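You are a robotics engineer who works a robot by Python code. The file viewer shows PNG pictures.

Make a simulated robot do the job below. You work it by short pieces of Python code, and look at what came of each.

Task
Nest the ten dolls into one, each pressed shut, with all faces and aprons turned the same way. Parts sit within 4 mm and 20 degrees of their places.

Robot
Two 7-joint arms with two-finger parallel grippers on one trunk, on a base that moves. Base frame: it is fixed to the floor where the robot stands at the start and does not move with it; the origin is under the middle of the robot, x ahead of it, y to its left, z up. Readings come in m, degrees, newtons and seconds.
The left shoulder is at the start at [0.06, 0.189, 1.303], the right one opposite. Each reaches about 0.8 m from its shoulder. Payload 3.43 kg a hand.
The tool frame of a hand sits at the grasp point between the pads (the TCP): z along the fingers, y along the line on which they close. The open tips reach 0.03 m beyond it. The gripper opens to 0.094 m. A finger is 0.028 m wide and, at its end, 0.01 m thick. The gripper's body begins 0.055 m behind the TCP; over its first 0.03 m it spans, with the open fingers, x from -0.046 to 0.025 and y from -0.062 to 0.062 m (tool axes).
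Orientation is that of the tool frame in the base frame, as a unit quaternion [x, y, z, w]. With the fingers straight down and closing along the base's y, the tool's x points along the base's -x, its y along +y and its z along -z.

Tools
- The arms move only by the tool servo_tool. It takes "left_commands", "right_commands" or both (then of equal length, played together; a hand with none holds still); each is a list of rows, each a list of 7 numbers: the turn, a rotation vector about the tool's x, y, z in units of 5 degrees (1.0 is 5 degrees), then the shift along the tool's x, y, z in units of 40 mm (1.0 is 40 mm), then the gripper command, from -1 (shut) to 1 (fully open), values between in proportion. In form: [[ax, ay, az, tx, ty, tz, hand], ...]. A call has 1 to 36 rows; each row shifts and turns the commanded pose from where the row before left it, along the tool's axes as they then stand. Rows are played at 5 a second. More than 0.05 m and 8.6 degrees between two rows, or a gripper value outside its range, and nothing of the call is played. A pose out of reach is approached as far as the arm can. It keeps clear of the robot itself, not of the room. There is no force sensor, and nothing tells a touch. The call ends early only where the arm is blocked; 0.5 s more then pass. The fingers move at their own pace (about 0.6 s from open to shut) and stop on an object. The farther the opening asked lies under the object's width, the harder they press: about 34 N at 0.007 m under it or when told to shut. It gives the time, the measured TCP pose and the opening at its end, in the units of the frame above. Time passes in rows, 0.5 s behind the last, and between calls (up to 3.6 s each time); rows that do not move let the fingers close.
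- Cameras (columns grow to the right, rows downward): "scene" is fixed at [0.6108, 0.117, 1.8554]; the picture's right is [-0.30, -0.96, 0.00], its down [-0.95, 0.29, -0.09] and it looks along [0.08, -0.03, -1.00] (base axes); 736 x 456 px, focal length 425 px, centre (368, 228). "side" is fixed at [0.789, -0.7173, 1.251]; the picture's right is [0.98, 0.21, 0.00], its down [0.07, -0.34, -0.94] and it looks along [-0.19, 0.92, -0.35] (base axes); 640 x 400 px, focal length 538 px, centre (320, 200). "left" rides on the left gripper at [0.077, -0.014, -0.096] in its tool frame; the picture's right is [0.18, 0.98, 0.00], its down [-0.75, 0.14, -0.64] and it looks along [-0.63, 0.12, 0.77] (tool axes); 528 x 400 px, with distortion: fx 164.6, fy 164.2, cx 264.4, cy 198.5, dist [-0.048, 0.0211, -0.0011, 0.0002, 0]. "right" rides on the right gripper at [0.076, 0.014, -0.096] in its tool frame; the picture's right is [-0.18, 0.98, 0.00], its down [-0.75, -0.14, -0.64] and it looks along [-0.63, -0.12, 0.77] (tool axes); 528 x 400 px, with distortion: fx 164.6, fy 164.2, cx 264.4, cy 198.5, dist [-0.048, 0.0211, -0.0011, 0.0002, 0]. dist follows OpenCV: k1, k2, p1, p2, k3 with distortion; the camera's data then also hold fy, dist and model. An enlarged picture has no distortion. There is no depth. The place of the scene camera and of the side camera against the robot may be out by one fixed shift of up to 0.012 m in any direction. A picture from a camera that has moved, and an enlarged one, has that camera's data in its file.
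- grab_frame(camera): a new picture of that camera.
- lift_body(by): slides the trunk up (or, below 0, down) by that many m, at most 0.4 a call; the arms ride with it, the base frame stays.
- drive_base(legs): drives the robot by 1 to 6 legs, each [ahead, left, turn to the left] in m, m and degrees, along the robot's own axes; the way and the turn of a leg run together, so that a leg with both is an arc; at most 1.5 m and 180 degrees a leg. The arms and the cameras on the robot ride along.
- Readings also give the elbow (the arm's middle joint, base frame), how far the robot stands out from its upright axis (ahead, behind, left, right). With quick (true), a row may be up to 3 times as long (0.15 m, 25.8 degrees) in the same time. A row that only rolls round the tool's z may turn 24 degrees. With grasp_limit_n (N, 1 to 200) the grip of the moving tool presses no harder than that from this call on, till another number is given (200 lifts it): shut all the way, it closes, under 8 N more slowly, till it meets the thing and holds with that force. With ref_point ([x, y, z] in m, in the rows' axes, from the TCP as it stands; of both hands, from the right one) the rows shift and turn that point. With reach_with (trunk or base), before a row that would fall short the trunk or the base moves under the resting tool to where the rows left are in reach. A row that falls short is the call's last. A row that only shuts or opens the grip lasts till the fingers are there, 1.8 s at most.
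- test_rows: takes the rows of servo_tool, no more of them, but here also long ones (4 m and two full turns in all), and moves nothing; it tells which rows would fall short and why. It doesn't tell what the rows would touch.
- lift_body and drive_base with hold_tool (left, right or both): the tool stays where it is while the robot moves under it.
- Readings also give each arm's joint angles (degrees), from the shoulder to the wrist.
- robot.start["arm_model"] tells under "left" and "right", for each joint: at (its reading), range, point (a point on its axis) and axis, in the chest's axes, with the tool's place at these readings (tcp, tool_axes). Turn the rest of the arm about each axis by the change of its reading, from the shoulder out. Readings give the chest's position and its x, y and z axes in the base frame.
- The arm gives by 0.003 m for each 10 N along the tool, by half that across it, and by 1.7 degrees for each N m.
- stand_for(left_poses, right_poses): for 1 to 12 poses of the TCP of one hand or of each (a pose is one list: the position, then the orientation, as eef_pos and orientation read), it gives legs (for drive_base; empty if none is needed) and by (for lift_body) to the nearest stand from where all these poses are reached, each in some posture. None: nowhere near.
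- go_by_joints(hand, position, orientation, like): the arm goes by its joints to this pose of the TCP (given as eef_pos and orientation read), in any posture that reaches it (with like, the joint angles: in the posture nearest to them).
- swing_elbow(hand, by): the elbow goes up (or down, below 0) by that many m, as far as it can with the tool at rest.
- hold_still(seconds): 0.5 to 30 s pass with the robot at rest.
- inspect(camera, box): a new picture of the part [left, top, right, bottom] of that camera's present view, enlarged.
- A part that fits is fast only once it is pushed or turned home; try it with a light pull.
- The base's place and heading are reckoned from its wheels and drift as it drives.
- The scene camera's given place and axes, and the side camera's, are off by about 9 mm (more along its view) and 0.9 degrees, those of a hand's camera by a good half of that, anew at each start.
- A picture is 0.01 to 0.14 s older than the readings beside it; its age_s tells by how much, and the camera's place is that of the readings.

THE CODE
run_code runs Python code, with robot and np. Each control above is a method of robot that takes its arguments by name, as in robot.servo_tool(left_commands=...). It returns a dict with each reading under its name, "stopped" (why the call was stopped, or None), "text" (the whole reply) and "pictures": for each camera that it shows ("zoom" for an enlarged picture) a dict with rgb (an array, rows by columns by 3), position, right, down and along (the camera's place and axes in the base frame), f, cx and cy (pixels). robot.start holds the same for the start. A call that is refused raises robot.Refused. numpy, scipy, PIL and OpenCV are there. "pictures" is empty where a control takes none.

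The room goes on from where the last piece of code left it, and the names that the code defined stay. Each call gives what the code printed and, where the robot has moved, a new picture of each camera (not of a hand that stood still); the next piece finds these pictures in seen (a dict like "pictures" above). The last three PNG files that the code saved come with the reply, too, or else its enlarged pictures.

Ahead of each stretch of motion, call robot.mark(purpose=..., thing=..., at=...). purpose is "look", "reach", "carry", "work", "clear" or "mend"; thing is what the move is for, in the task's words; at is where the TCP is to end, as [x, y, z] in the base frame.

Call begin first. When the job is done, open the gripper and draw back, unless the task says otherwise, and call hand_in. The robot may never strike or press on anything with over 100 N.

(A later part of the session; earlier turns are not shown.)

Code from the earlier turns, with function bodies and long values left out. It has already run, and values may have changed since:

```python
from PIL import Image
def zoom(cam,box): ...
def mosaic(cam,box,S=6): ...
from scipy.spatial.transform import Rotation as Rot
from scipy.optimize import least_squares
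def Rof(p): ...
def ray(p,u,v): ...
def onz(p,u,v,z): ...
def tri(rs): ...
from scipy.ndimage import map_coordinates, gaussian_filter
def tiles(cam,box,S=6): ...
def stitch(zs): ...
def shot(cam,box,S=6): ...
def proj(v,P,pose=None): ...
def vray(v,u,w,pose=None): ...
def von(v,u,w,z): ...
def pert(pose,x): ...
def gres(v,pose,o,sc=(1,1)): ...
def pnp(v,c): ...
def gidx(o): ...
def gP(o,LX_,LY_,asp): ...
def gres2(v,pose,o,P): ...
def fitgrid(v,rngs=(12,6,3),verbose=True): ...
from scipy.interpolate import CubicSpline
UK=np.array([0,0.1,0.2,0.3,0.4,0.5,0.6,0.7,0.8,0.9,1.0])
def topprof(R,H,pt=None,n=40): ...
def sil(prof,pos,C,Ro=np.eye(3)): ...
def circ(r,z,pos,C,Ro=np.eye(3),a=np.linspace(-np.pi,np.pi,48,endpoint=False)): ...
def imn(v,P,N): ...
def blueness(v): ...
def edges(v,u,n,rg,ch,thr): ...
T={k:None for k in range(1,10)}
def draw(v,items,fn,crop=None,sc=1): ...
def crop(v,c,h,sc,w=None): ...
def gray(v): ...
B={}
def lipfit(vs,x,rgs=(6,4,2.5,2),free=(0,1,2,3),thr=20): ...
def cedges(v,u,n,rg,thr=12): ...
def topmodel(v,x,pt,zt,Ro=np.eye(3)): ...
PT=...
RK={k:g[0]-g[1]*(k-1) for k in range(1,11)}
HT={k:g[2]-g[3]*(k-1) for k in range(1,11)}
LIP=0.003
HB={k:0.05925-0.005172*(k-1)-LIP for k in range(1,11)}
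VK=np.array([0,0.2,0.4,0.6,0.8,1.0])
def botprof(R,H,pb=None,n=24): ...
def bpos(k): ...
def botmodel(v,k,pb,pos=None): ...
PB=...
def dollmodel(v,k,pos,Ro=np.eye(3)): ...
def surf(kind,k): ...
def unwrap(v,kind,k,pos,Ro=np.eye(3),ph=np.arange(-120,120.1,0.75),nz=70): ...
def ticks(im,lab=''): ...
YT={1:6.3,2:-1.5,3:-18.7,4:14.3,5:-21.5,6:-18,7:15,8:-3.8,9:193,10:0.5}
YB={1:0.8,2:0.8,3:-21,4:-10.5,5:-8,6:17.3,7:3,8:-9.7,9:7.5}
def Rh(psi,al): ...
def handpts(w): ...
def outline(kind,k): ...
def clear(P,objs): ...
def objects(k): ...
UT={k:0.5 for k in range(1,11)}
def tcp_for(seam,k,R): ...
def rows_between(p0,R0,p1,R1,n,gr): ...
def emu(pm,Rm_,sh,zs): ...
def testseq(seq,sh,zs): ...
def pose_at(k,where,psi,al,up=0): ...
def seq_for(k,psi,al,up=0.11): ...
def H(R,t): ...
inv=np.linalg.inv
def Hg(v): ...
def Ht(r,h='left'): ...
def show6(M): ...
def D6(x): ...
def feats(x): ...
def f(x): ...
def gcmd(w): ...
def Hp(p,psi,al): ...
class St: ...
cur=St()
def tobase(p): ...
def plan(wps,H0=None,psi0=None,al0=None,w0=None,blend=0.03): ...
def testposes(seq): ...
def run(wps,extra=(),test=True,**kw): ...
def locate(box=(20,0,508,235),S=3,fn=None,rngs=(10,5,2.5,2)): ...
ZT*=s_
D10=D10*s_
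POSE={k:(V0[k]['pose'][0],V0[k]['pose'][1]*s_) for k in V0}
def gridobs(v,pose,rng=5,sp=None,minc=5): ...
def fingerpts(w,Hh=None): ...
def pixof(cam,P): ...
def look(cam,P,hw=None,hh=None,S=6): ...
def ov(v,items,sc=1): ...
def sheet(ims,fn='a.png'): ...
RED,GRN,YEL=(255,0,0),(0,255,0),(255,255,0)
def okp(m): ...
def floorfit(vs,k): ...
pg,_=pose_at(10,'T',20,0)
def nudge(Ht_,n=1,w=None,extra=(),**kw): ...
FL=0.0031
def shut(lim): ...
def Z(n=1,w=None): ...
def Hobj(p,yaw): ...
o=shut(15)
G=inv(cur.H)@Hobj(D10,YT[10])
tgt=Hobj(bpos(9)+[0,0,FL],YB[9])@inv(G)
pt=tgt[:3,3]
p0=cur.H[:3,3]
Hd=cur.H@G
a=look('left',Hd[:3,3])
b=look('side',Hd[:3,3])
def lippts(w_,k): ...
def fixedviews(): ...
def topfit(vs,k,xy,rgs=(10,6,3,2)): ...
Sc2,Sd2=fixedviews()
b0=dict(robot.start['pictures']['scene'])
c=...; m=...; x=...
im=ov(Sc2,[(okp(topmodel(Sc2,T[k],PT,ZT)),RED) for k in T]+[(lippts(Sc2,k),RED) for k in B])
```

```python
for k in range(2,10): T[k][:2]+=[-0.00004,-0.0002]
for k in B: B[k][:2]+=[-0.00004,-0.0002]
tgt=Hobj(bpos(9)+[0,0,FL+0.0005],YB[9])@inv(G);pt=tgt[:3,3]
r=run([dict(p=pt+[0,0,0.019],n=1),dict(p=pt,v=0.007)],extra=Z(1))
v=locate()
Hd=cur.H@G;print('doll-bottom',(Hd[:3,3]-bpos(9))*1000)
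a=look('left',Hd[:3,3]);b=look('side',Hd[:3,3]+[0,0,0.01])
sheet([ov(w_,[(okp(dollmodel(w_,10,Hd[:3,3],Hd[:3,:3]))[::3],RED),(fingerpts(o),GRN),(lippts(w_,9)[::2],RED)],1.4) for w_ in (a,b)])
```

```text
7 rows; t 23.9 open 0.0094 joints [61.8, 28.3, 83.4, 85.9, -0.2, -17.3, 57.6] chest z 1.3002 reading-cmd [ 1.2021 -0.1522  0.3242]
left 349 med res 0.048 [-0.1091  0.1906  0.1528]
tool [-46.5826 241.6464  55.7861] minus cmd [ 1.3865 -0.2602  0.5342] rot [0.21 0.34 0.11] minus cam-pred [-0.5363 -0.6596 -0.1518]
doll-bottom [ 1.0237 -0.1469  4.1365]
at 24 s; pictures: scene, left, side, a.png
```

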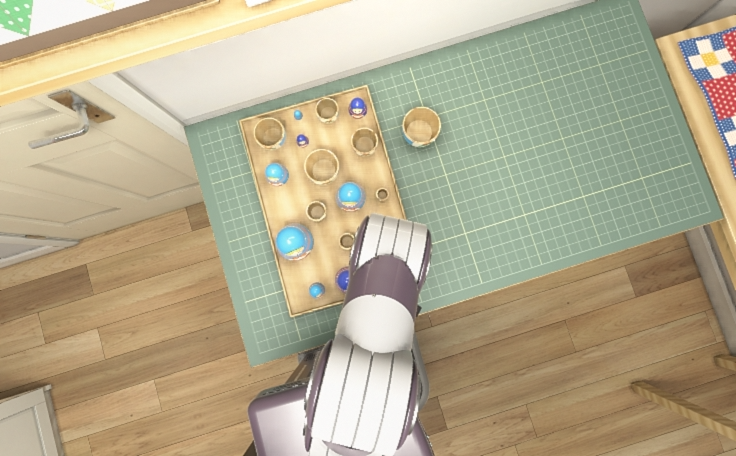

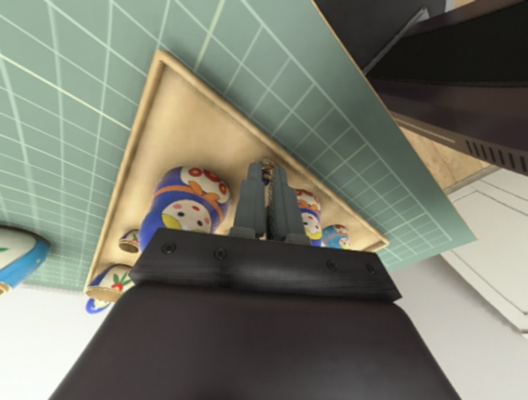

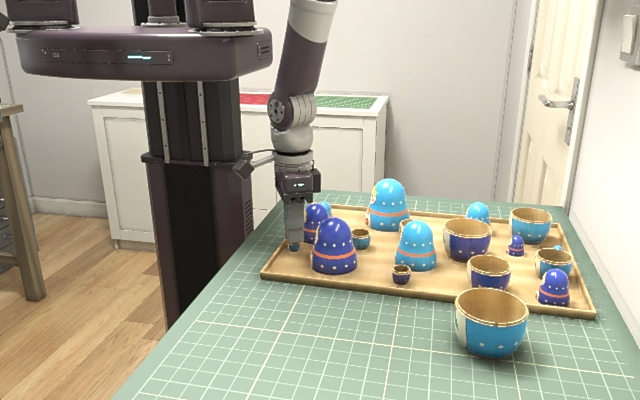

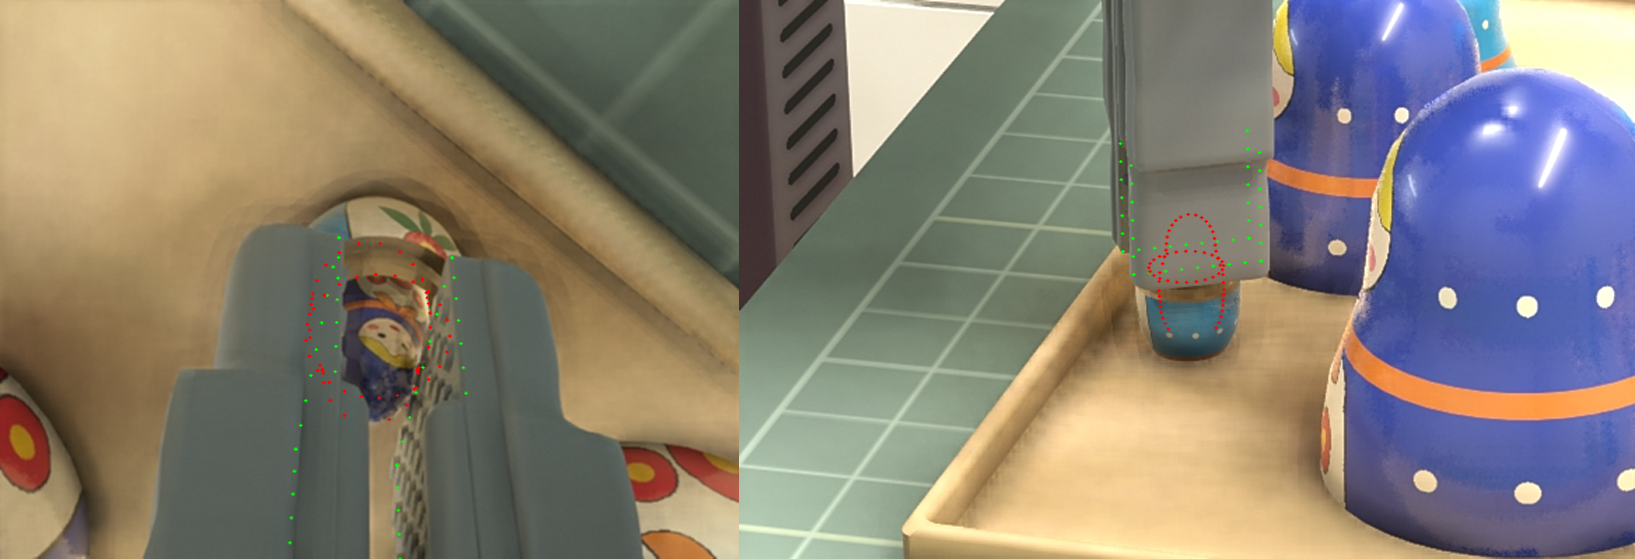

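```python
def testwp(wps,step=3):
    rows,Hs,S=plan(wps);idx=list(range(0,len(Hs)-1,max(step,int(np.ceil(len(Hs)/35)))))+[len(Hs)-1];rr=[]
    for i,j in zip(idx[:-1],idx[1:]):
        D=inv(Hs[i])@Hs[j];rr.append([float(a) for a in np.r_[np.degrees(Rot.from_matrix(D[:3,:3]).as_rotvec())/5,D[:3,3]/0.04,gcmd(0.03)]])
    return len(rr),robot.test_rows(left_commands=rr)['text']
def up(p,z): return np.array([p[0],p[1],z])
for psi,al in [(20,8),(20,10),(20,13),(35,12),(10,10),(45,14)]:
    p9,_=pose_at(9,'T',psi,al);pb,_=pose_at(9,'B',psi-185.5,al);pn,_=pose_at(9,'N',psi-202.7,al);p0=cur.H[:3,3]
    wps=[dict(p=up(p0,0.13)),dict(p=[0.22,0.275,0.135],psi=psi),dict(p=up(p9,0.10),al=al),dict(p=p9,n=4),dict(p=up(p9,0.13)),dict(p=up(pb,0.14),psi=psi-185.5),dict(p=pb,n=4),dict(p=up(pb,0.14)),dict(p=up(pn,0.14),psi=psi-202.7),dict(p=pn,n=4)]
    print(psi,al,testwp(wps,2))
```

```text
20 8 (30, 'left hand would fall short: row 23, 24, 25 (row 23: joint 3, 7 at its end (1 is at the shoulder); short by 0.024 m and 2.0 degrees; another posture of the arm reaches the last pose; with reach_with the robot looks for a place from which the rows are in reach)')
20 10 (30, 'left hand would fall short: row 23, 24, 25 (row 23: joint 3, 7 at its end (1 is at the shoulder); short by 0.024 m and 2.0 degrees; another posture of the arm reaches the last pose; with reach_with the robot looks for a place from which the rows are in reach)')
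20 13 (30, 'left hand would fall short: row 23, 24 (row 23: joint 3, 7 at its end (1 is at the shoulder); short by 0.013 m and 1.0 degrees; another posture of the arm reaches the last pose; with reach_with the robot looks for a place from which the rows are in reach)')
35 12 (30, 'left hand would fall short: row 23, 24, 25 (row 23: joint 3, 7 at its end (1 is at the shoulder); short by 0.024 m and 2.0 degrees; another posture of the arm reaches the last pose; with reach_with the robot looks for a place from which the rows are in reach)')
10 10 (30, 'left hand would fall short: row 23, 24 (row 23: joint 3, 7 at its end (1 is at the shoulder); short by 0.013 m and 1.0 degrees; another posture of the arm reaches the last pose; with reach_with the robot looks for a place from which the rows are in reach)')
45 14 (30, 'left hand would fall short: row 23, 24, 25 (row 23: joint 3, 7 at its end (1 is at the shoulder); short by 0.034 m and 2.0 degrees; another posture of the arm reaches the last pose; with reach_with the robot looks for a place from which the rows are in reach)')
at 24 s; pictures: scene, side
```

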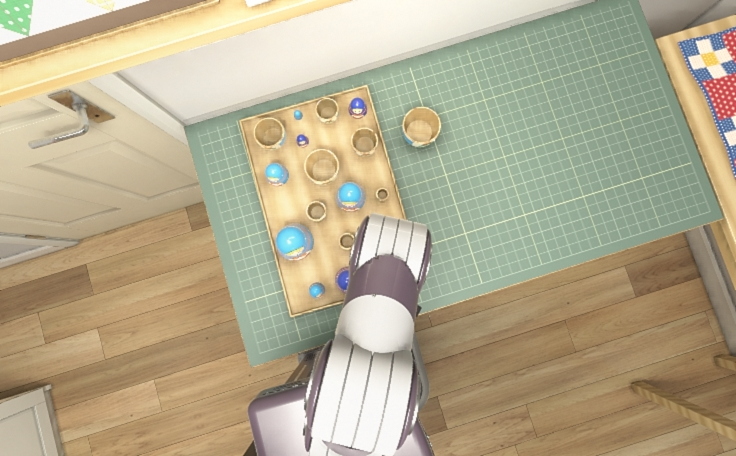

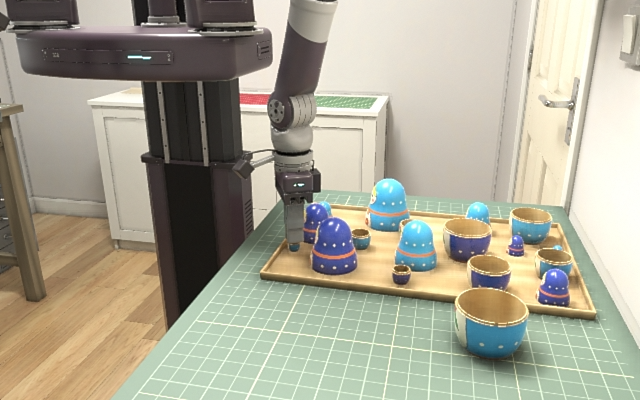

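```python
for psi,al in [(25,6),(25,7),(25,8),(25,10),(20,8),(35,9)]:
    p9,_=pose_at(9,'T',psi,al);pb,_=pose_at(9,'B',psi-185.5,al);pn,_=pose_at(9,'N',psi-202.7,al);p0=cur.H[:3,3]
    wps=[dict(p=up(p0,0.13)),dict(p=[0.22,0.275,0.135],psi=psi),dict(p=up(p9,0.10),al=al),dict(p=p9,n=4),dict(p=up(p9,0.13)),dict(p=[0.2,0.275,0.14],psi=psi-80,al=0),dict(p=up(pb,0.14),psi=psi-185.5),dict(p=pb+[0,0,0.02],al=al,n=3),dict(p=pb,n=4),dict(p=up(pb,0.14),al=0),dict(p=up(pn,0.14),psi=psi-202.7),dict(p=pn+[0,0,0.03],al=al,n=3),dict(p=pn,n=4)]
    print(psi,al,testwp(wps,2))
```

```text
25 6 (34, 'left hand would fall short: row 8, 9, 23, 24, 25, 26, 27 (row 8: joint 6 at its end (1 is at the shoulder); short by 0.018 m and 0.0 degrees; another posture of the arm reaches the last pose; with reach_with the robot looks for a place from which the rows are in reach)')
25 7 (34, 'left hand would fall short: row 8, 9 (row 8: joint 6 at its end (1 is at the shoulder); short by 0.01 m and 0.0 degrees; another posture of the arm reaches the last pose; with reach_with the robot looks for a place from which the rows are in reach)')
25 8 (34, 'left hand would fall short: row 9 (row 9: joint 6 at its end (1 is at the shoulder); short by 0.006 m and 0.0 degrees; another posture of the arm reaches the last pose; with reach_with the robot looks for a place from which the rows are in reach)')
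25 10 (34, 'every row is in reach')
20 8 (34, 'left hand would fall short: row 23, 24, 25, 26, 27 (row 23: joint 3, 7 at its end (1 is at the shoulder); short by 0.019 m and 5.0 degrees; another posture of the arm reaches the last pose; with reach_with the robot looks for a place from which the rows are in reach)')
35 9 (34, 'left hand would fall short: row 9 (row 9: joint 6 at its end (1 is at the shoulder); short by 0.006 m and 0.0 degrees; another posture of the arm reaches the last pose; with reach_with the robot looks for a place from which the rows are in reach)')
at 24 s; pictures: scene, side
```

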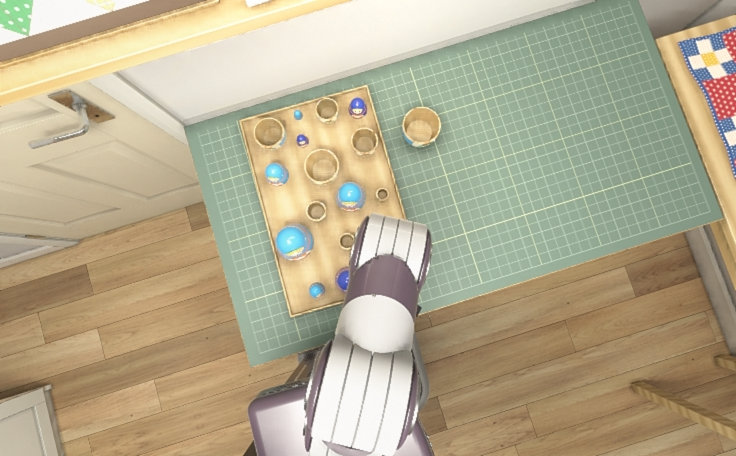

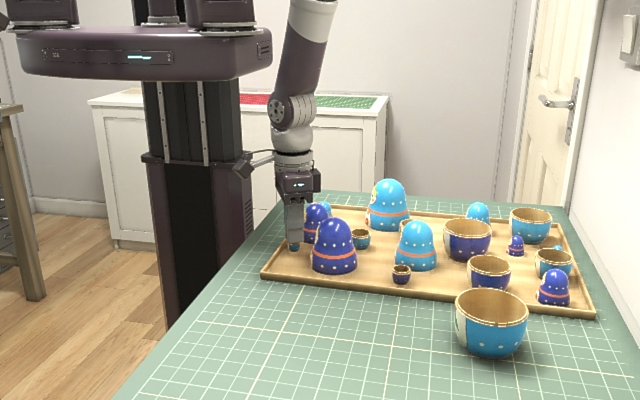

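```python
AM=robot.start['arm_model']['left'];AT=np.array(AM['at']);RNG=np.array(AM['range']);JP=np.array(AM['point']);JA=np.array(AM['axis']);JA/=np.linalg.norm(JA,axis=1)[:,None]
T0=H(np.array(AM['tool_axes']).T,np.array(AM['tcp']));U_,_,Vt_=np.linalg.svd(T0[:3,:3]);T0[:3,:3]=U_@Vt_
def fk(q):
    M=np.eye(4)
    for i in range(7):
        R=Rot.from_rotvec(JA[i]*np.radians(q[i]-AT[i])).as_matrix();M=M@H(R,JP[i]-R@JP[i])
    return M@T0
CH=cur.H@inv(fk(cur.r['left_joint angles']));CH=H(Rot.from_euler('z',Rot.from_matrix(CH[:3,:3]).as_euler('ZYX')[0]).as_matrix(),CH[:3,3]);print('chest',show6(CH),'shoulder',CH@np.r_[JP[1],1])
def ik(Ht_,q0,dz=0):
    C=CH.copy();C[2,3]+=dz
    def f(q):
        D=inv(Ht_)@C@fk(q);return np.r_[D[:3,3]*1000,Rot.from_matrix(D[:3,:3]).as_rotvec()*300,(q-q0)*0.01]
    lo,hi=RNG[:,0].copy(),RNG[:,1].copy();lo[6],hi[6]=-400,400
    s=least_squares(f,np.clip(q0,lo+0.1,hi-0.1),bounds=(lo,hi));return s.x.round(1),round(np.abs(s.fun[:6]).max(),2)
for psi,al in [(25,10),(10,9),(0,8),(-20,9),(-40,11)]:
  print('--',psi,al,'pick',ik(H(*pose_at(9,'T',psi,al)[::-1]),np.array([88,90,5,35,0,50,20.]),-0.02))
  for turn in (-185.5,174.5):
    p,R=pose_at(9,'B',psi+turn,al);pn,Rn=pose_at(9,'N',psi+turn-17.2,al)
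    print(turn,'press',ik(H(R,p),np.array([62,28,83,86,0,-17,psi+turn+31])),'place',ik(H(Rn,pn),np.array([66,45,60,60,0,20,psi+turn+8])))
```

```text
chest [-370.53  386.89  480.38   -0.     -0.    -92.11] shoulder [-0.1844  0.3219  0.4809  1.    ]
-- 25 10 pick (array([ 88.5, 102.3,  -3. ,  23.7,  -6.5,  48.4,  32.5]), np.float64(0.0))
-185.5 press (array([  71.4,   40. ,   64.3,   95.8,  -27.5,  -13.9, -113.4]), np.float64(0.0)) place (array([  69.6,   52.2,   52.8,   52.7,    7.8,   31.7, -162.2]), np.float64(0.0))
174.5 press (array([ 71.4,  40. ,  64.3,  95.8, -27.5, -13.9, 246.6]), np.float64(0.0)) place (array([ 69.6,  52.2,  52.8,  52.7,   7.8,  31.7, 197.8]), np.float64(0.0))
-- 10 9 pick (array([ 89.7, 102.3,  -3.2,  24. ,  -2.7,  48.2,  14.1]), np.float64(0.0))
-185.5 press (array([  68.1,   38.1,   66.6,   93.9,  -21.7,  -11.4, -130.5]), np.float64(0.0)) place (array([  68.1,   52.1,   52.5,   53.3,    3.3,   31. , -171.6]), np.float64(0.0))
174.5 press (array([ 68.1,  38.1,  66.6,  93.9, -21.7, -11.4, 229.5]), np.float64(0.0)) place (array([ 68.1,  52.1,  52.5,  53.3,   3.3,  31. , 188.4]), np.float64(0.0))
-- 0 8 pick (array([ 90.3, 109.8, -11.2,  19.9,  -0.4,  53.4,   2. ]), np.float64(0.06))
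-185.5 press (array([  66. ,   35.2,   70.8,   91.2,  -16.1,  -10. , -143.7]), np.float64(0.0)) place (array([  67.2,   51.4,   53.1,   54. ,    0.5,   29.6, -178.2]), np.float64(0.0))
174.5 press (array([ 66. ,  35.2,  70.8,  91.2, -16.1, -10. , 216.3]), np.float64(0.0)) place (array([ 67.2,  51.4,  53.1,  54. ,   0.5,  29.6, 181.8]), np.float64(0.0))
-- -20 9 pick (array([ 91.6, 104.1,  -4.7,  22.4,   3.8,  49.8, -21.8]), np.float64(0.0))
-185.5 press (array([  62.7,   32.2,   75. ,   86.8,   -6.4,   -4.9, -169.7]), np.float64(0.0)) place (array([  65.4,   51.9,   52.8,   53.3,   -4.9,   30.8, -191.5]), np.float64(0.0))
174.5 press (array([ 62.7,  32.2,  75. ,  86.8,  -6.4,  -4.9, 190.3]), np.float64(0.0)) place (array([ 65.4,  51.9,  52.8,  53.3,  -4.9,  30.8, 168.5]), np.float64(0.0))
-- -40 11 pick (array([ 93.3, 106. ,  -6.1,  20.7,   9.1,  51.5, -46.4]), np.float64(0.01))
-185.5 press (array([  58.4,   41. ,   62.1,   94.7,   18.4,   -7.3, -209.9]), np.float64(0.0)) place (array([  63.1,   52.1,   53.5,   52. ,  -11.6,   32.2, -203.4]), np.float64(0.0))
174.5 press (array([ 58.4,  41. ,  62.1,  94.7,  18.4,  -7.3, 150.1]), np.float64(0.0)) place (array([ 63.1,  52.1,  53.5,  52. , -11.6,  32.2, 156.6]), np.float64(0.0))
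at 24 s; pictures: none, as the robot has not moved
```

```python
def Wopen(k): return min(0.094,2*RK[k]*0.77+0.013)
def release(Hgoal,w):
    return nudge(Hgoal,extra=[[0,0,0,0,0,0,gcmd(w)]],grasp_limit_n=200 if False else 15)
Hg_=cur.H.copy();Hg_[:3,3]+=[-0.0006,0,-0.0007]
r=nudge(Hg_)
robot.mark(purpose='clear',thing='smallest doll',at=tobase(up(cur.H[:3,3],0.13)))
r=robot.servo_tool(left_commands=[[0,0,0,0,0,0,gcmd(Wopen(9))]]);cur.w=Wopen(9);print(r['time'],r['left_opening'])
assert r['left_opening']>0.02
PSI,AL=25,10.5
p9,_=pose_at(9,'T',PSI,AL);p0=cur.H[:3,3]
robot.mark(purpose='reach',thing='top of the second smallest doll',at=tobase(p9))
r=run([dict(p=up(p0,0.135),v=0.03),dict(p=[0.22,0.275,0.135],psi=PSI),dict(p=up(p9,0.11),al=AL),dict(p=p9+[0,0,0.022],v=0.015)],extra=Z(1))
v=locate()
r=robot.hold_still(seconds=0.5);cur.r=r
v=locate()
a=look('left',np.r_[T[9][:2],0.02]);b=look('side',np.r_[T[9][:2],0.04]);c=look('side',B[9][:3]);
print('T9',(topfit([a,b],9,T[9][:2],rgs=(6,3,2))[0]-T[9][:2])*1000)
sheet([ov(w_,[(okp(topmodel(w_,T[9],PT,ZT))[::2],RED),(fingerpts(cur.w),GRN)],1) for w_ in (a,b)]+[ov(c,[(lippts(c,9),RED)])])
```

```text
1 rows; t 24.4 open 0.0094 joints [61.5, 28.3, 83.6, 85.9, 0.0, -17.6, 57.7] chest z 1.3001
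25.0 0.0304
19 rows; t 30.6 open 0.0304 joints [88.3, 104.3, -12.5, 34.6, -6.4, 44.5, 32.9] chest z 1.3038 reading-cmd [1.2311 0.0003 1.022 ]
left 94 med res 0.028 [0.3196 0.2464 0.1499]
tool [399.3838 300.888   68.7275] minus cmd [ 0.9788 -1.1652 -0.1534] rot [-0.38  0.05 -0.14] minus cam-pred [ 0.0644 -1.1672  0.0625]
left 94 med res 0.029 [0.3197 0.2464 0.15  ]
tool [399.4765 300.8669  68.9225] minus cmd [ 1.0715 -1.1864  0.0416] rot [-0.38  0.02 -0.14] minus cam-pred [ 0.1093 -1.1766  0.0197]
T9 [ 0.0557 -0.0557]
at 31 s; pictures: scene, left, side, a.png
```

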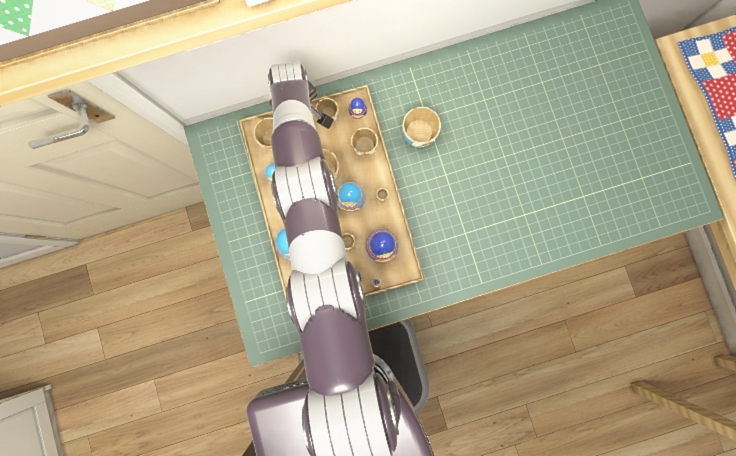

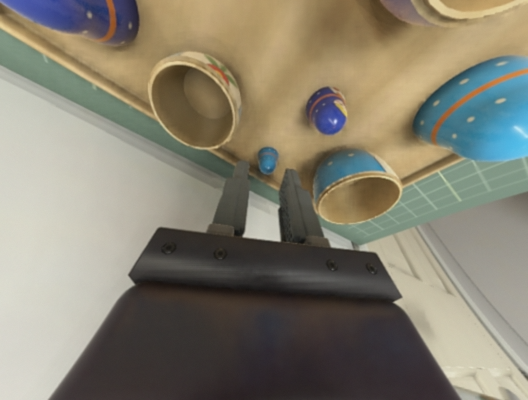

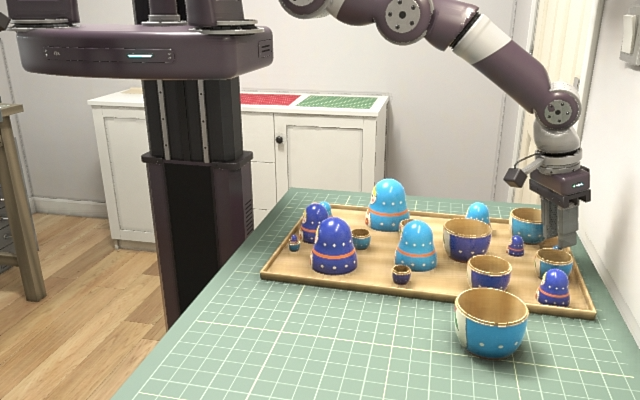

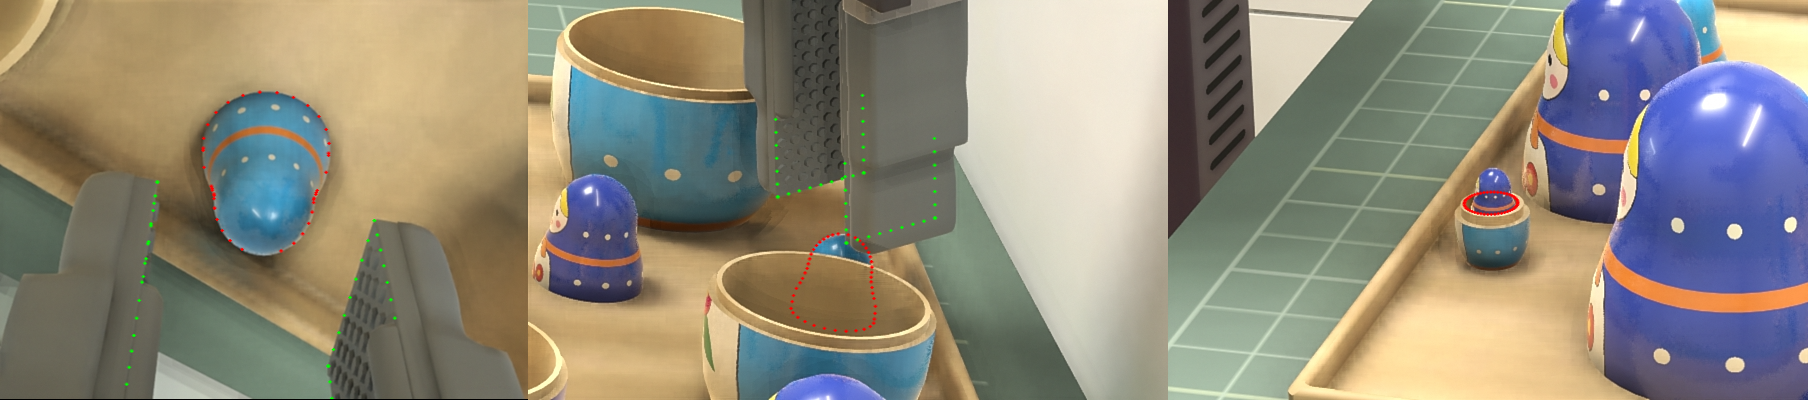

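```python
def down_to(p,v=0.01,first=0.004,settle=0,**kw):
    R=cur.H[:3,:3].copy();h=cur.H[2,3]-p[2]
    wps=[dict(p=p+[0,0,h-first],n=0.7),dict(p=p,v=v,R=R)] if h>2*first else [dict(p=p,v=v,R=R)]
    return run(wps,extra=Z(settle),**kw)
def gpose(k,R): return tcp_for(np.r_[T[k][:2],ZT],k,R)
pg=gpose(9,cur.H[:3,:3])
r=down_to(pg,v=0.012)
v=locate()
Gt=inv(cur.H)@Hobj(np.r_[T[9][:2],ZT],YT[9]);print('top in tool',show6(Gt))
hd=inv(cur.H)@np.r_[T[9][:2],ZT+UT[9]*HT[9],1];print('head in tool',hd[:3]*1000)
if abs(hd[1])<0.0012 and abs(hd[0])<0.002:
    o=shut(25);v=locate()
a=look('left',np.r_[T[9][:2],0.015])
sheet([ov(a,[(okp(topmodel(a,T[9],PT,ZT))[::2],RED)],1.5)])
```

```text
5 rows; t 32.4 open 0.0304 joints [88.5, 112.8, -13.5, 21.5, -5.9, 50.1, 31.9] chest z 1.3001 reading-cmd [-2.9514  1.2716  1.1072]
left 56 med res 0.022 [0.3179 0.2484 0.1286]
tool [397.7959 302.8375  47.5302] minus cmd [-0.6123  0.5747  0.6331] rot [ 0.01 -0.03 -0.01] minus cam-pred [-0.0351  0.9601  0.0879]
top in tool [   2.03   -0.7    42.78 -177.59  -18.47   16.14]
head in tool [-0.1786 -0.7729 30.6838]
t 33.6 opening 0.016 None
left 54 med res 0.018 [0.3177 0.2483 0.1279]
tool [397.6066 302.8519  46.914 ] minus cmd [-0.8017  0.5892  0.0169] rot [ 0.06 -0.07 -0.02] minus cam-pred [0.6862 0.008  0.5697]
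at 34 s; pictures: scene, left, side, a.png
```

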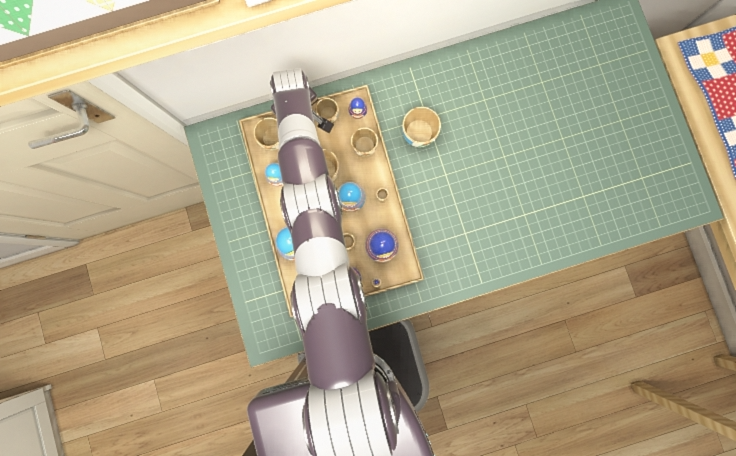

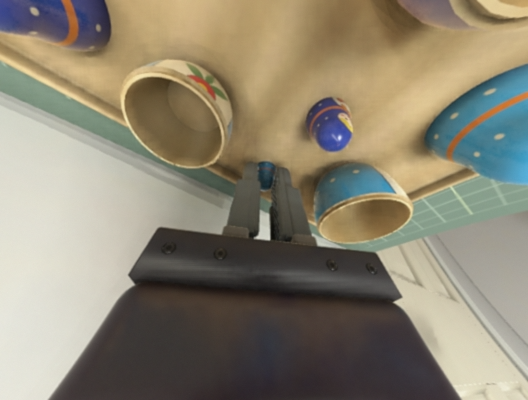

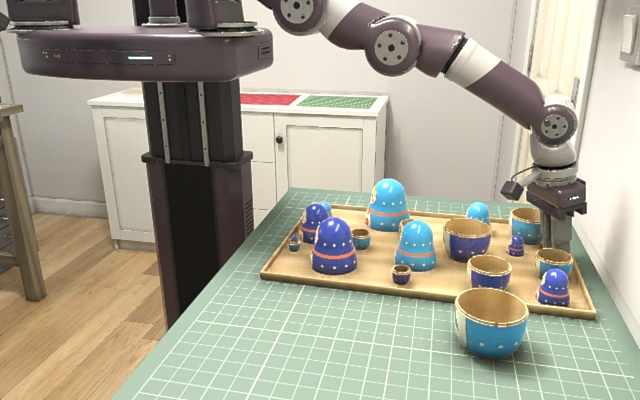

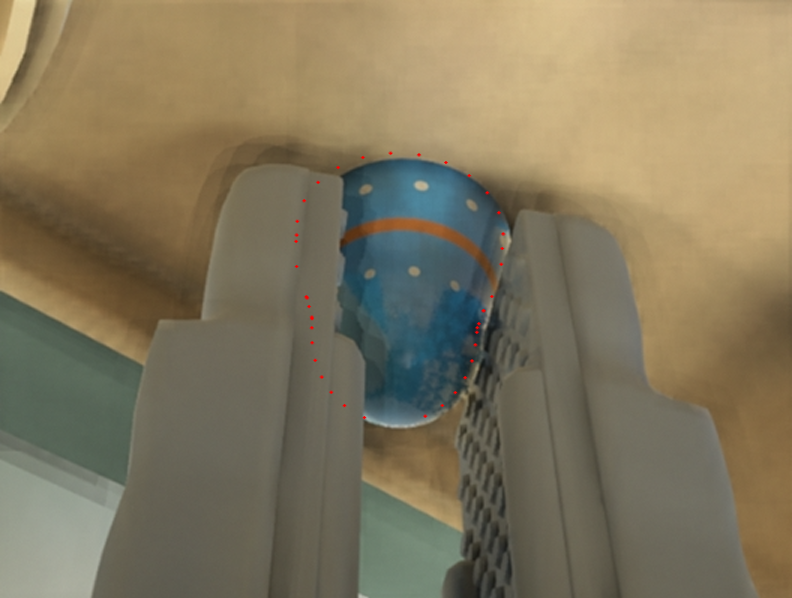

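```python
G=inv(cur.H)@Hobj(np.r_[T[9][:2],ZT],YT[9]);G[1,3]=0
def psial(R,psi_near):
    y=R[:,1];psi=np.degrees(np.arctan2(-y[0],y[1]));psi+=360*np.round((psi_near-psi)/360)
    d=np.array([np.cos(np.radians(psi)),np.sin(np.radians(psi)),0]);return psi,np.degrees(np.arctan2(R[:,2]@d,-R[2,2]))
tb=Hobj(bpos(9)+[0,0,HB[9]],YB[9])@inv(G);pb=tb[:3,3];psb,alb=psial(tb[:3,:3],-160);print(pb,psb,alb)
tn=Hobj(bpos(8)+[0,0,HB[9]+FL],YB[8])@inv(G);pn=tn[:3,3];psn,aln=psial(tn[:3,:3],-175)
p0=cur.H[:3,3]
wA=[dict(p=up(p0,0.11)+[-0.005,0,0],v=0.03),dict(p=[0.2,0.275,0.148],psi=-55,al=0),dict(p=up(pb,0.148),psi=psb),dict(p=pb+[0,0,0.045],al=alb,v=0.02),dict(p=pb+[0,0,0.022],v=0.012,R=tb[:3,:3])]
wB=[dict(p=pb,n=3),dict(p=up(pb,0.16),al=0),dict(p=up(pn,0.16),psi=psn),dict(p=pn+[0,0,0.04],al=aln,n=3),dict(p=pn,n=3)]
rows,Hs,S_=plan(wA);print(len(rows),robot.test_rows(left_commands=rows[:36])['text']);print(testwp(wA+wB,2))
```

```text
[-0.0425  0.2436  0.062 ] -160.66707005881062 10.411598612026188
33 every row is in reach
(25, 'every row is in reach')
at 34 s; pictures: scene, side
```

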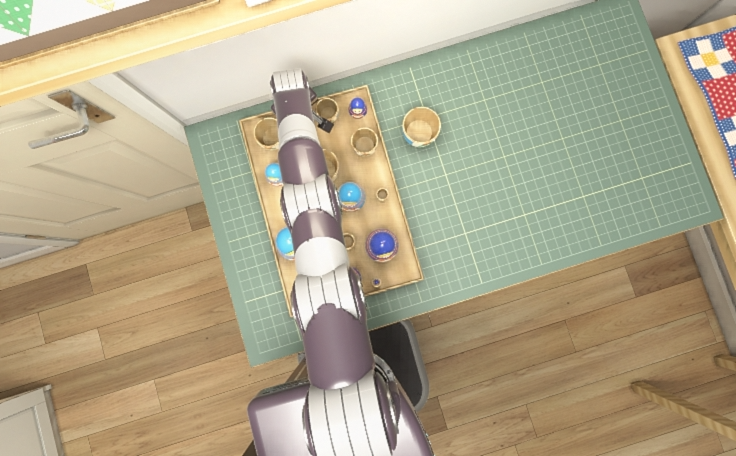

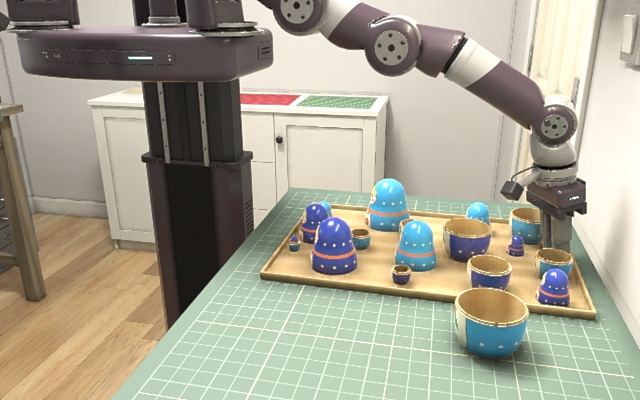

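```python
robot.mark(purpose='carry',thing='top of the second smallest doll',at=tobase(pb))
r=run(wA,extra=Z(1),test=False)
v=locate()
Hd=cur.H@G
def topm(w_,k,Hd,full=False):
    C=w_['pose'][1];pos,Ro=Hd[:3,3],Hd[:3,:3];c=Ro.T@(C-pos);rho=np.hypot(c[0],c[1]);lim=np.arccos(np.clip((RK[k]-0.06*c[2])/rho,-1,1))
    a=sil(topprof(RK[k],HT[k]),pos,C,Ro);aa=np.linspace(-np.pi,np.pi,72,endpoint=False);b=list(circ(RK[k],0,pos,C,Ro,aa));b[2]=np.abs(aa)<lim*0.9
    return [np.concatenate([i,j]) for i,j in zip(a,b)]
a=look('left',Hd[:3,3]);b=look('side',Hd[:3,3]-[0,0,0.005])
sheet([ov(w_,[(okp(topm(w_,9,Hd))[::2],RED),(lippts(w_,9)[::2],RED)],1.4) for w_ in (a,b)])
```

```text
34 rows; t 40.5 open 0.0159 joints [71.2, 52.3, 38.0, 117.3, -19.5, -20.5, -122.0] chest z 1.2987 reading-cmd [-0.6558  0.8916  0.1718]
left 487 med res 0.03 [0.0418 0.2898 0.164 ]
tool [-43.2058 242.877   83.4891] minus cmd [-0.7267 -0.7038 -0.519 ] rot [-0.25  0.17  0.  ] minus cam-pred [-0.7678  0.8364 -0.5014]
at 41 s; pictures: scene, left, side, a.png
```

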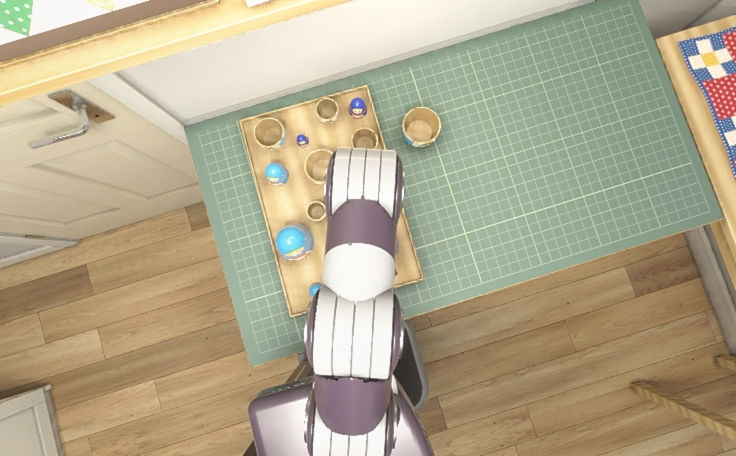

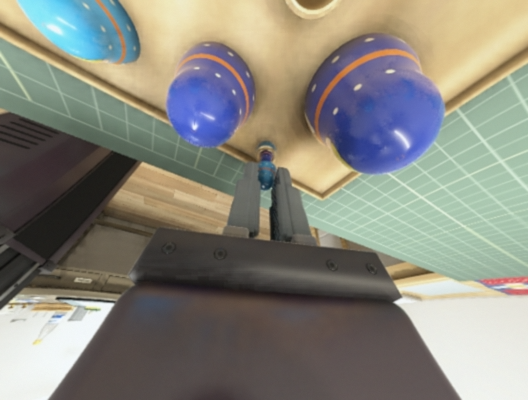

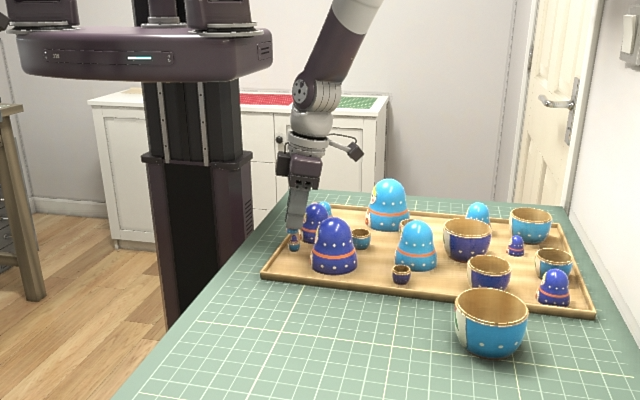

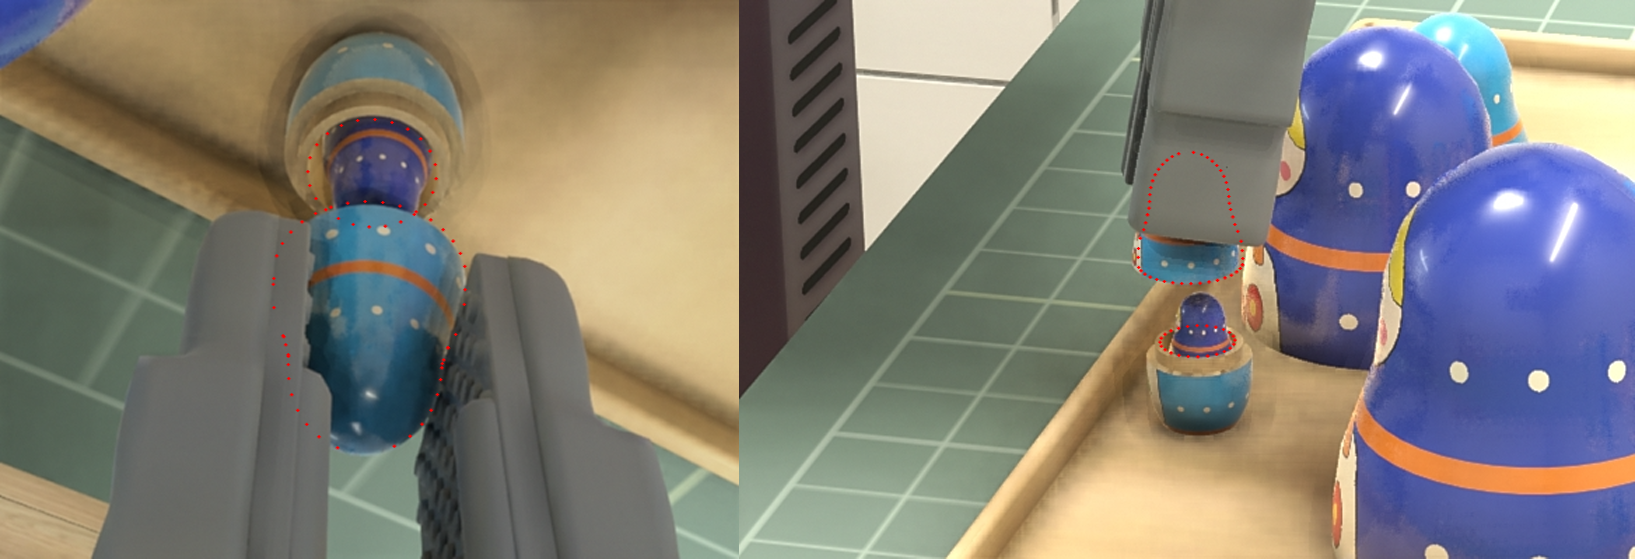

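```python
def rtop(u): return np.sqrt(np.maximum(CubicSpline(UK,PT**2)(u),0))
def rbot(u): return CubicSpline(VK,PB)(u)
def chan(w_,name):
    if name not in w_:
        im=w_['rgb'].astype(np.float32)
        w_[name]=gaussian_filter({'or':im[...,0]-im[...,2],'red':im[...,0]}[name],0.7)
    return w_[name]
def blob(w_,u,rad,rg):
    ch=chan(w_,'red');R_=int(rg+3*rad+3);x,y=int(round(u[0])),int(round(u[1]))
    if x-R_<0 or y-R_<0 or x+R_>=ch.shape[1] or y+R_>=ch.shape[0]: return None
    p=ch[y-R_:y+R_+1,x-R_:x+R_+1];d=gaussian_filter(p,max(rad*0.6,0.5))-gaussian_filter(p,rad*1.8)
    yy,xx=np.mgrid[-R_:R_+1,-R_:R_+1];dm=np.where(np.hypot(xx+x-u[0],yy+y-u[1])<=rg,d,-1e9);iy,ix=np.unravel_index(dm.argmax(),d.shape)
    if d[iy,ix]<5 or d[iy,ix]<d[iy-1:iy+2,ix-1:ix+2].max(): return None
    rr=np.hypot(xx-xx[iy,ix],yy-yy[iy,ix]);bg=np.median(p[(rr>rad*1.6+1)&(rr<rad*2.4+2)]);pk=p[iy,ix]
    ring=p[(rr>rad*1.6+1)&(rr<rad*2.4+2)]
    if pk-bg<18 or np.percentile(ring,92)>bg+0.55*(pk-bg): return None
    wt=np.clip(p-(bg+0.35*(pk-bg)),0,None)*(rr<rad*1.6+1)
    return np.array([x+(wt*xx).sum()/wt.sum(),y+(wt*yy).sum()/wt.sum()])
UD=[0.169,0.586];UB=[0.327,0.383];VD=0.46
def spt(k,kind,u,ang):
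    a=np.radians(180+np.asarray(ang,float));r=RK[k]*(rtop(u) if kind=='T' else rbot(u));z=u*(HT[k] if kind=='T' else HB[k])
    f_=rtop if kind=='T' else rbot;dr=(f_(u+0.01)-f_(u-0.01))/0.02*RK[k]/(HT[k] if kind=='T' else HB[k])
    return np.stack([r*np.cos(a),r*np.sin(a),z+0*a],1),np.stack([np.cos(a),np.sin(a),-dr+0*a],1)/np.hypot(1,dr)
DA=np.arange(75,286,30)
# measure feature heights on standing parts
for k,kind in [(1,'T'),(2,'T'),(3,'T'),(6,'T'),(8,'T'),(1,'B'),(2,'B'),(3,'B'),(7,'B'),(8,'B')]:
    Ho=Hobj(np.r_[T[k][:2],ZT],YT[k]) if kind=='T' else Hobj(bpos(k),YB[k]);out=[]
    for u0 in (UD if kind=='T' else [VD]):
        P,N=spt(k,kind,u0,DA[:3]);P=P@Ho[:3,:3].T+Ho[:3,3]
        for p,an in zip(P,DA):
            rad=RK[k]*0.058*Sd2['f']/np.linalg.norm(p-Sd2['pose'][1]);e=blob(Sd2,proj(Sd2,p),rad,3*rad)
            if e is not None:
                s=least_squares(lambda x:proj(Sd2,spt(k,kind,x[0],[x[1]])[0][0]@Ho[:3,:3].T+Ho[:3,3])-e,[u0,an]);out.append((round(s.x[0],3),round(s.x[1]-an,1)))
    if kind=='T':
        for u0,sg in zip(UB,(-1,1)):
            an=np.arange(70,120,4);P,N=spt(k,'T',u0,an);P2,_=spt(k,'T',u0+0.01*sg,an);u=proj(Sd2,P@Ho[:3,:3].T+Ho[:3,3]);d=proj(Sd2,P2@Ho[:3,:3].T+Ho[:3,3])-u;n=d/np.linalg.norm(d,axis=1)[:,None]
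            e,ok=edges(Sd2,u,n,4,chan(Sd2,'or'),30);out.append(round(u0+sg*0.01*np.median((((e-u)*n).sum(1)/np.linalg.norm(d,axis=1))[ok]),3))
    print(kind,k,str(out).replace('np.float64',''))
```

```text
T 1 [((0.163), (-0.2)), ((0.162), (-0.4)), ((0.584), (-0.2)), ((0.583), (-0.1)), ((0.583), (-0.1)), (0.323), (0.382)]
T 2 [((0.163), (-0.3)), ((0.163), (-0.4)), ((0.162), (-0.6)), ((0.584), (-0.4)), ((0.583), (-0.4)), ((0.583), (-0.4)), (0.322), (0.382)]
T 3 [((0.163), (-0.5)), ((0.163), (-0.5)), ((0.162), (-0.7)), ((0.583), (-0.5)), ((0.582), (-0.5)), ((0.582), (-0.5)), (0.322), (0.381)]
T 6 [((0.162), (-0.2)), ((0.164), (-0.2)), ((0.162), (-0.2)), ((0.582), (-0.2)), ((0.581), (-0.1)), ((0.581), (0.1)), (0.32), (0.38)]
T 8 [((0.16), (0.2)), ((0.161), (0.2)), ((0.16), (0.2)), ((0.58), (0.2)), ((0.58), (0.4)), ((0.579), (0.7)), (0.32), (0.379)]
B 1 [((0.474), (-0.6)), ((0.472), (-0.7)), ((0.447), (1.6))]
B 2 [((0.472), (-0.5)), ((0.473), (-0.6)), ((0.473), (-0.5))]
B 3 [((0.473), (-0.8)), ((0.472), (-0.6)), ((0.472), (-0.5))]
B 7 [((0.468), (0.0)), ((0.471), (0.3)), ((0.47), (0.5))]
B 8 [((0.468), (-0.6)), ((0.469), (-0.4)), ((0.468), (-0.1))]
at 41 s; pictures: none, as the robot has not moved
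```

```python
UD=[0.162,0.582];UB=[0.321,0.381];VD=0.471
def hidden(P,C,w,Hh):
    Hi=inv(Hh);p=P@Hi[:3,:3].T+Hi[:3,3];c=Hi[:3,:3]@C+Hi[:3,3];d=c-p;res=np.zeros(len(P),bool);m=0.0006
    boxes=[([-0.047,-0.064,-0.11],[0.026,0.064,-0.054])]
    for sg in (-1,1):
        for (y0,y1,z0,z1,hx) in [(w/2+0.0005,w/2+0.0115,0.005,0.0302,0.0139),(w/2-0.0022,w/2+0.018,-0.06,0.008,0.0145)]:
            ys=sorted([sg*y0,sg*y1]);boxes.append(([-hx-m,ys[0]-m,z0],[hx+m,ys[1]+m,z1+m]))
    for lo,hi in boxes:
        t0=(np.array(lo)-p)/d;t1=(np.array(hi)-p)/d;a=np.minimum(t0,t1).max(1);b=np.maximum(t0,t1).min(1);res|=(a<b)&(b>0)&(a<1)
    return res
def behind(P,C,solids):
    res=np.zeros(len(P),bool);d=C-P;d/=np.linalg.norm(d,axis=1)[:,None];Q=P[:,None]+d[:,None]*np.arange(0.002,0.42,0.0015)[None,:,None]
    for kind,k,Ho in solids:
        q=(Q-Ho[:3,3])@Ho[:3,:3];pr=surf(kind,k);top=pr[-1,1]+(LIP+0.001 if kind=='B' else 0.0005)
        res|=((q[...,2]>0)&(q[...,2]<top)&(np.hypot(q[...,0],q[...,1])<np.interp(q[...,2],pr[:,1],pr[:,0])+0.0006)).any(1)
    return res
def tf(Ho,P): return P@Ho[:3,:3].T+Ho[:3,3]
def featobs(w_,k,kind,Ho,rg,solids=(),w=None):
    """features as fixed object points: list of (Pobj, image pt, normal, weight)"""
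    C=w_['pose'][1];out=[];w=cur.r['left_opening'] if w is None else w;Hi=inv(Ho);ppm=w_['f']/np.linalg.norm(Ho[:3,3]-C)/1000;rp=max(rg*ppm,2)
    def vis(P): return ~hidden(P,C,w,cur.H)&~behind(P,C,solids)
    def addedge(P,N,ok,ch,thr,wt,tag):
        ok=ok&vis(P)
        if not ok.any(): return
        P,N=P[ok],N[ok];u,n=imn(w_,P,N);e,ok=edges(w_,u,n,rp,ch,thr)
        for p,e_,n_ in zip(tf(Hi,P[ok]),e[ok],n[ok]): out.append((p,e_,n_,wt/ppm,tag))
    for part in kind:
        off=np.array([0,0,HB[k] if (kind=='BT' and part=='T') else 0]);Hq=Ho@H(np.eye(3),off)
        for u0 in (UD if part=='T' else [VD]):
            P,N=spt(k,part,u0,DA);P=tf(Hq,P);N=N@Ho[:3,:3].T;d=C-P;cs=(N*d).sum(1)/np.linalg.norm(d,axis=1)
            for p,c_,ok in zip(P,cs,vis(P)):
                if ok and c_>0.3:
                    rad=RK[k]*0.058*ppm*1000;e=blob(w_,proj(w_,p),max(rad,1.2),min(rp,RK[k]*0.22*ppm*1000))
                    if e is not None:
                        for n_ in np.eye(2): out.append((tf(Hi,p),e,n_,2.0/ppm,'dot'))
        if part=='T':
            for u0,sg in zip(UB,(-1,1)):
                an=np.arange(46,315,6);P,N=spt(k,'T',u0,an);P2,_=spt(k,'T',u0+0.02*sg,an);P=tf(Hq,P);N=N@Ho[:3,:3].T;d=C-P;cs=(N*d).sum(1)/np.linalg.norm(d,axis=1)
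                Tn=np.cross(N,Ho[:3,2]);Nn=np.cross(Tn,d);Nn/=np.linalg.norm(Nn,axis=1)[:,None];Nn*=np.sign((Nn*(tf(Hq,P2)-P)).sum(1))[:,None]
                addedge(P,Nn,cs>0.25,chan(w_,'or'),25,0.7,'band')
            P,N,ok=topm(w_,k,Hq)
            if kind=='BT': ok[80:]=False
            addedge(P,N,ok,blueness(w_),18,0.6,'sil')
        else:
            P,N,ok=sil(botprof(RK[k],HB[k]),Ho[:3,3],C,Ho[:3,:3]);addedge(P,N,ok,blueness(w_),18,0.5,'sil')
            if kind=='B':
                aa=np.linspace(-np.pi,np.pi,72,endpoint=False)
                P,N,ok=circ(B[k][3],HB[k]+LIP,Ho[:3,3],C,Ho[:3,:3],aa);addedge(P,N,ok,-gray(w_),18,0.7,'lip')
                P,N,ok=circ(RK[k]-0.0001,HB[k],Ho[:3,3],C,Ho[:3,:3],aa);addedge(P,N,np.abs(aa)<1.2,-blueness(w_),22,0.7,'seam')
    return out
def fitpart(vs,k,kind,Ho,free=range(6),rgs=(1.5,0.8,0.5,0.4),solids=(),prior=None,w=None,verbose=True):
    free=list(free);H0=Ho.copy()
    def app(Ho,d):
        x=np.zeros(6);x[free]=d;return H(Rot.from_rotvec(x[3:]).as_matrix()@Ho[:3,:3],Ho[:3,3]+x[:3])
    for rg in rgs:
        ob=[(w_,featobs(w_,k,kind,Ho,rg,solids,w)) for w_ in vs];ob=[(w_,[np.array(c) for c in zip(*o_)]) for w_,o_ in ob if len(o_)]
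        if not ob: print('no features');return Ho
        def f(d):
            Hn=app(Ho,d);e=np.r_[(Hn[:3,3]-H0[:3,3])*1000*0.03,np.degrees(Rot.from_matrix(Hn[:3,:3]@H0[:3,:3].T).as_rotvec())*0.03]
            return np.concatenate([((proj(w_,tf(Hn,o_[0]))-o_[1])*o_[2]).sum(1)*o_[3] for w_,o_ in ob]+[e])
        s=least_squares(f,np.zeros(len(free)),loss='cauchy',f_scale=rg/5,x_scale=np.array([.001]*3+[.02]*3)[free]);Ho=app(Ho,s.x)
    sdv=np.sqrt(np.diag(inv(s.jac.T@s.jac)))*0.08*np.array([1000]*3+[57.3]*3)[free]
    if verbose: print(kind,k,'shift',((Ho[:3,3]-H0[:3,3])*1000).round(2),'rot',np.degrees(Rot.from_matrix(Ho[:3,:3]@H0[:3,:3].T).as_rotvec()).round(1),'sd',sdv.round(2),'res',np.median(np.abs(s.fun)).round(3),[(w_['cam'],{t:int((o_[4]==t).sum()) for t in map(str,set(o_[4]))}) for w_,o_ in ob])
    fitpart.last=[(w_,tf(Ho,o_[0])) for w_,o_ in ob]
    return Ho
def yawof(Ho): return np.degrees(np.arctan2(Ho[1,0],Ho[0,0]))
def setB(k,Hb): B[k][:2]=Hb[:2,3];YB[k]=yawof(Hb)
def report(Hd,Hb,dz): 
    print('held - target: pos',((Hd[:3,3]-Hb[:3,3]-[0,0,dz])*1000).round(2),'tilt',np.degrees(Hd[:2,2]).round(2),'yaw',round((yawof(Hd)-yawof(Hb)+180)%360-180,1))
Hd=fitpart([a,b],9,'T',cur.H@G);L1=dict((w_['cam'],P) for w_,P in fitpart.last)
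Hb=fitpart([a,b],9,'B',Hobj(bpos(9),YB[9]),free=(0,1,5),solids=[('T',9,Hd),('D',10,Hobj(bpos(9)+[0.0005,0,FL],0))]);L2=dict((w_['cam'],P) for w_,P in fitpart.last)
report(Hd,Hb,HB[9])
sheet([ov(w_,[(L1[w_['cam']],RED),(L2[w_['cam']],GRN)],1.4) for w_ in (a,b)])
```

```text
T 9 shift [-0.69 -0.33 -0.04] rot [-0.8  1.5 -1.1] sd [0.05 0.06 0.03 0.21 0.19 0.24] res 0.024 [('left', {'sil': 19, 'band': 36, 'dot': 12}), ('side', {'sil': 30, 'dot': 6})]
B 9 shift [ 0.51 -0.06  0.  ] rot [ 0.   0.  -0.2] sd [0.03 0.04 0.3 ] res 0.073 [('left', {'sil': 17, 'dot': 4, 'seam': 25, 'lip': 24}), ('side', {'sil': 22, 'dot': 6, 'seam': 25, 'lip': 49})]
held - target: pos [-2.05 -1.15 21.46] tilt [1.68 1.08] yaw -0.9
at 41 s; pictures: a.png
```

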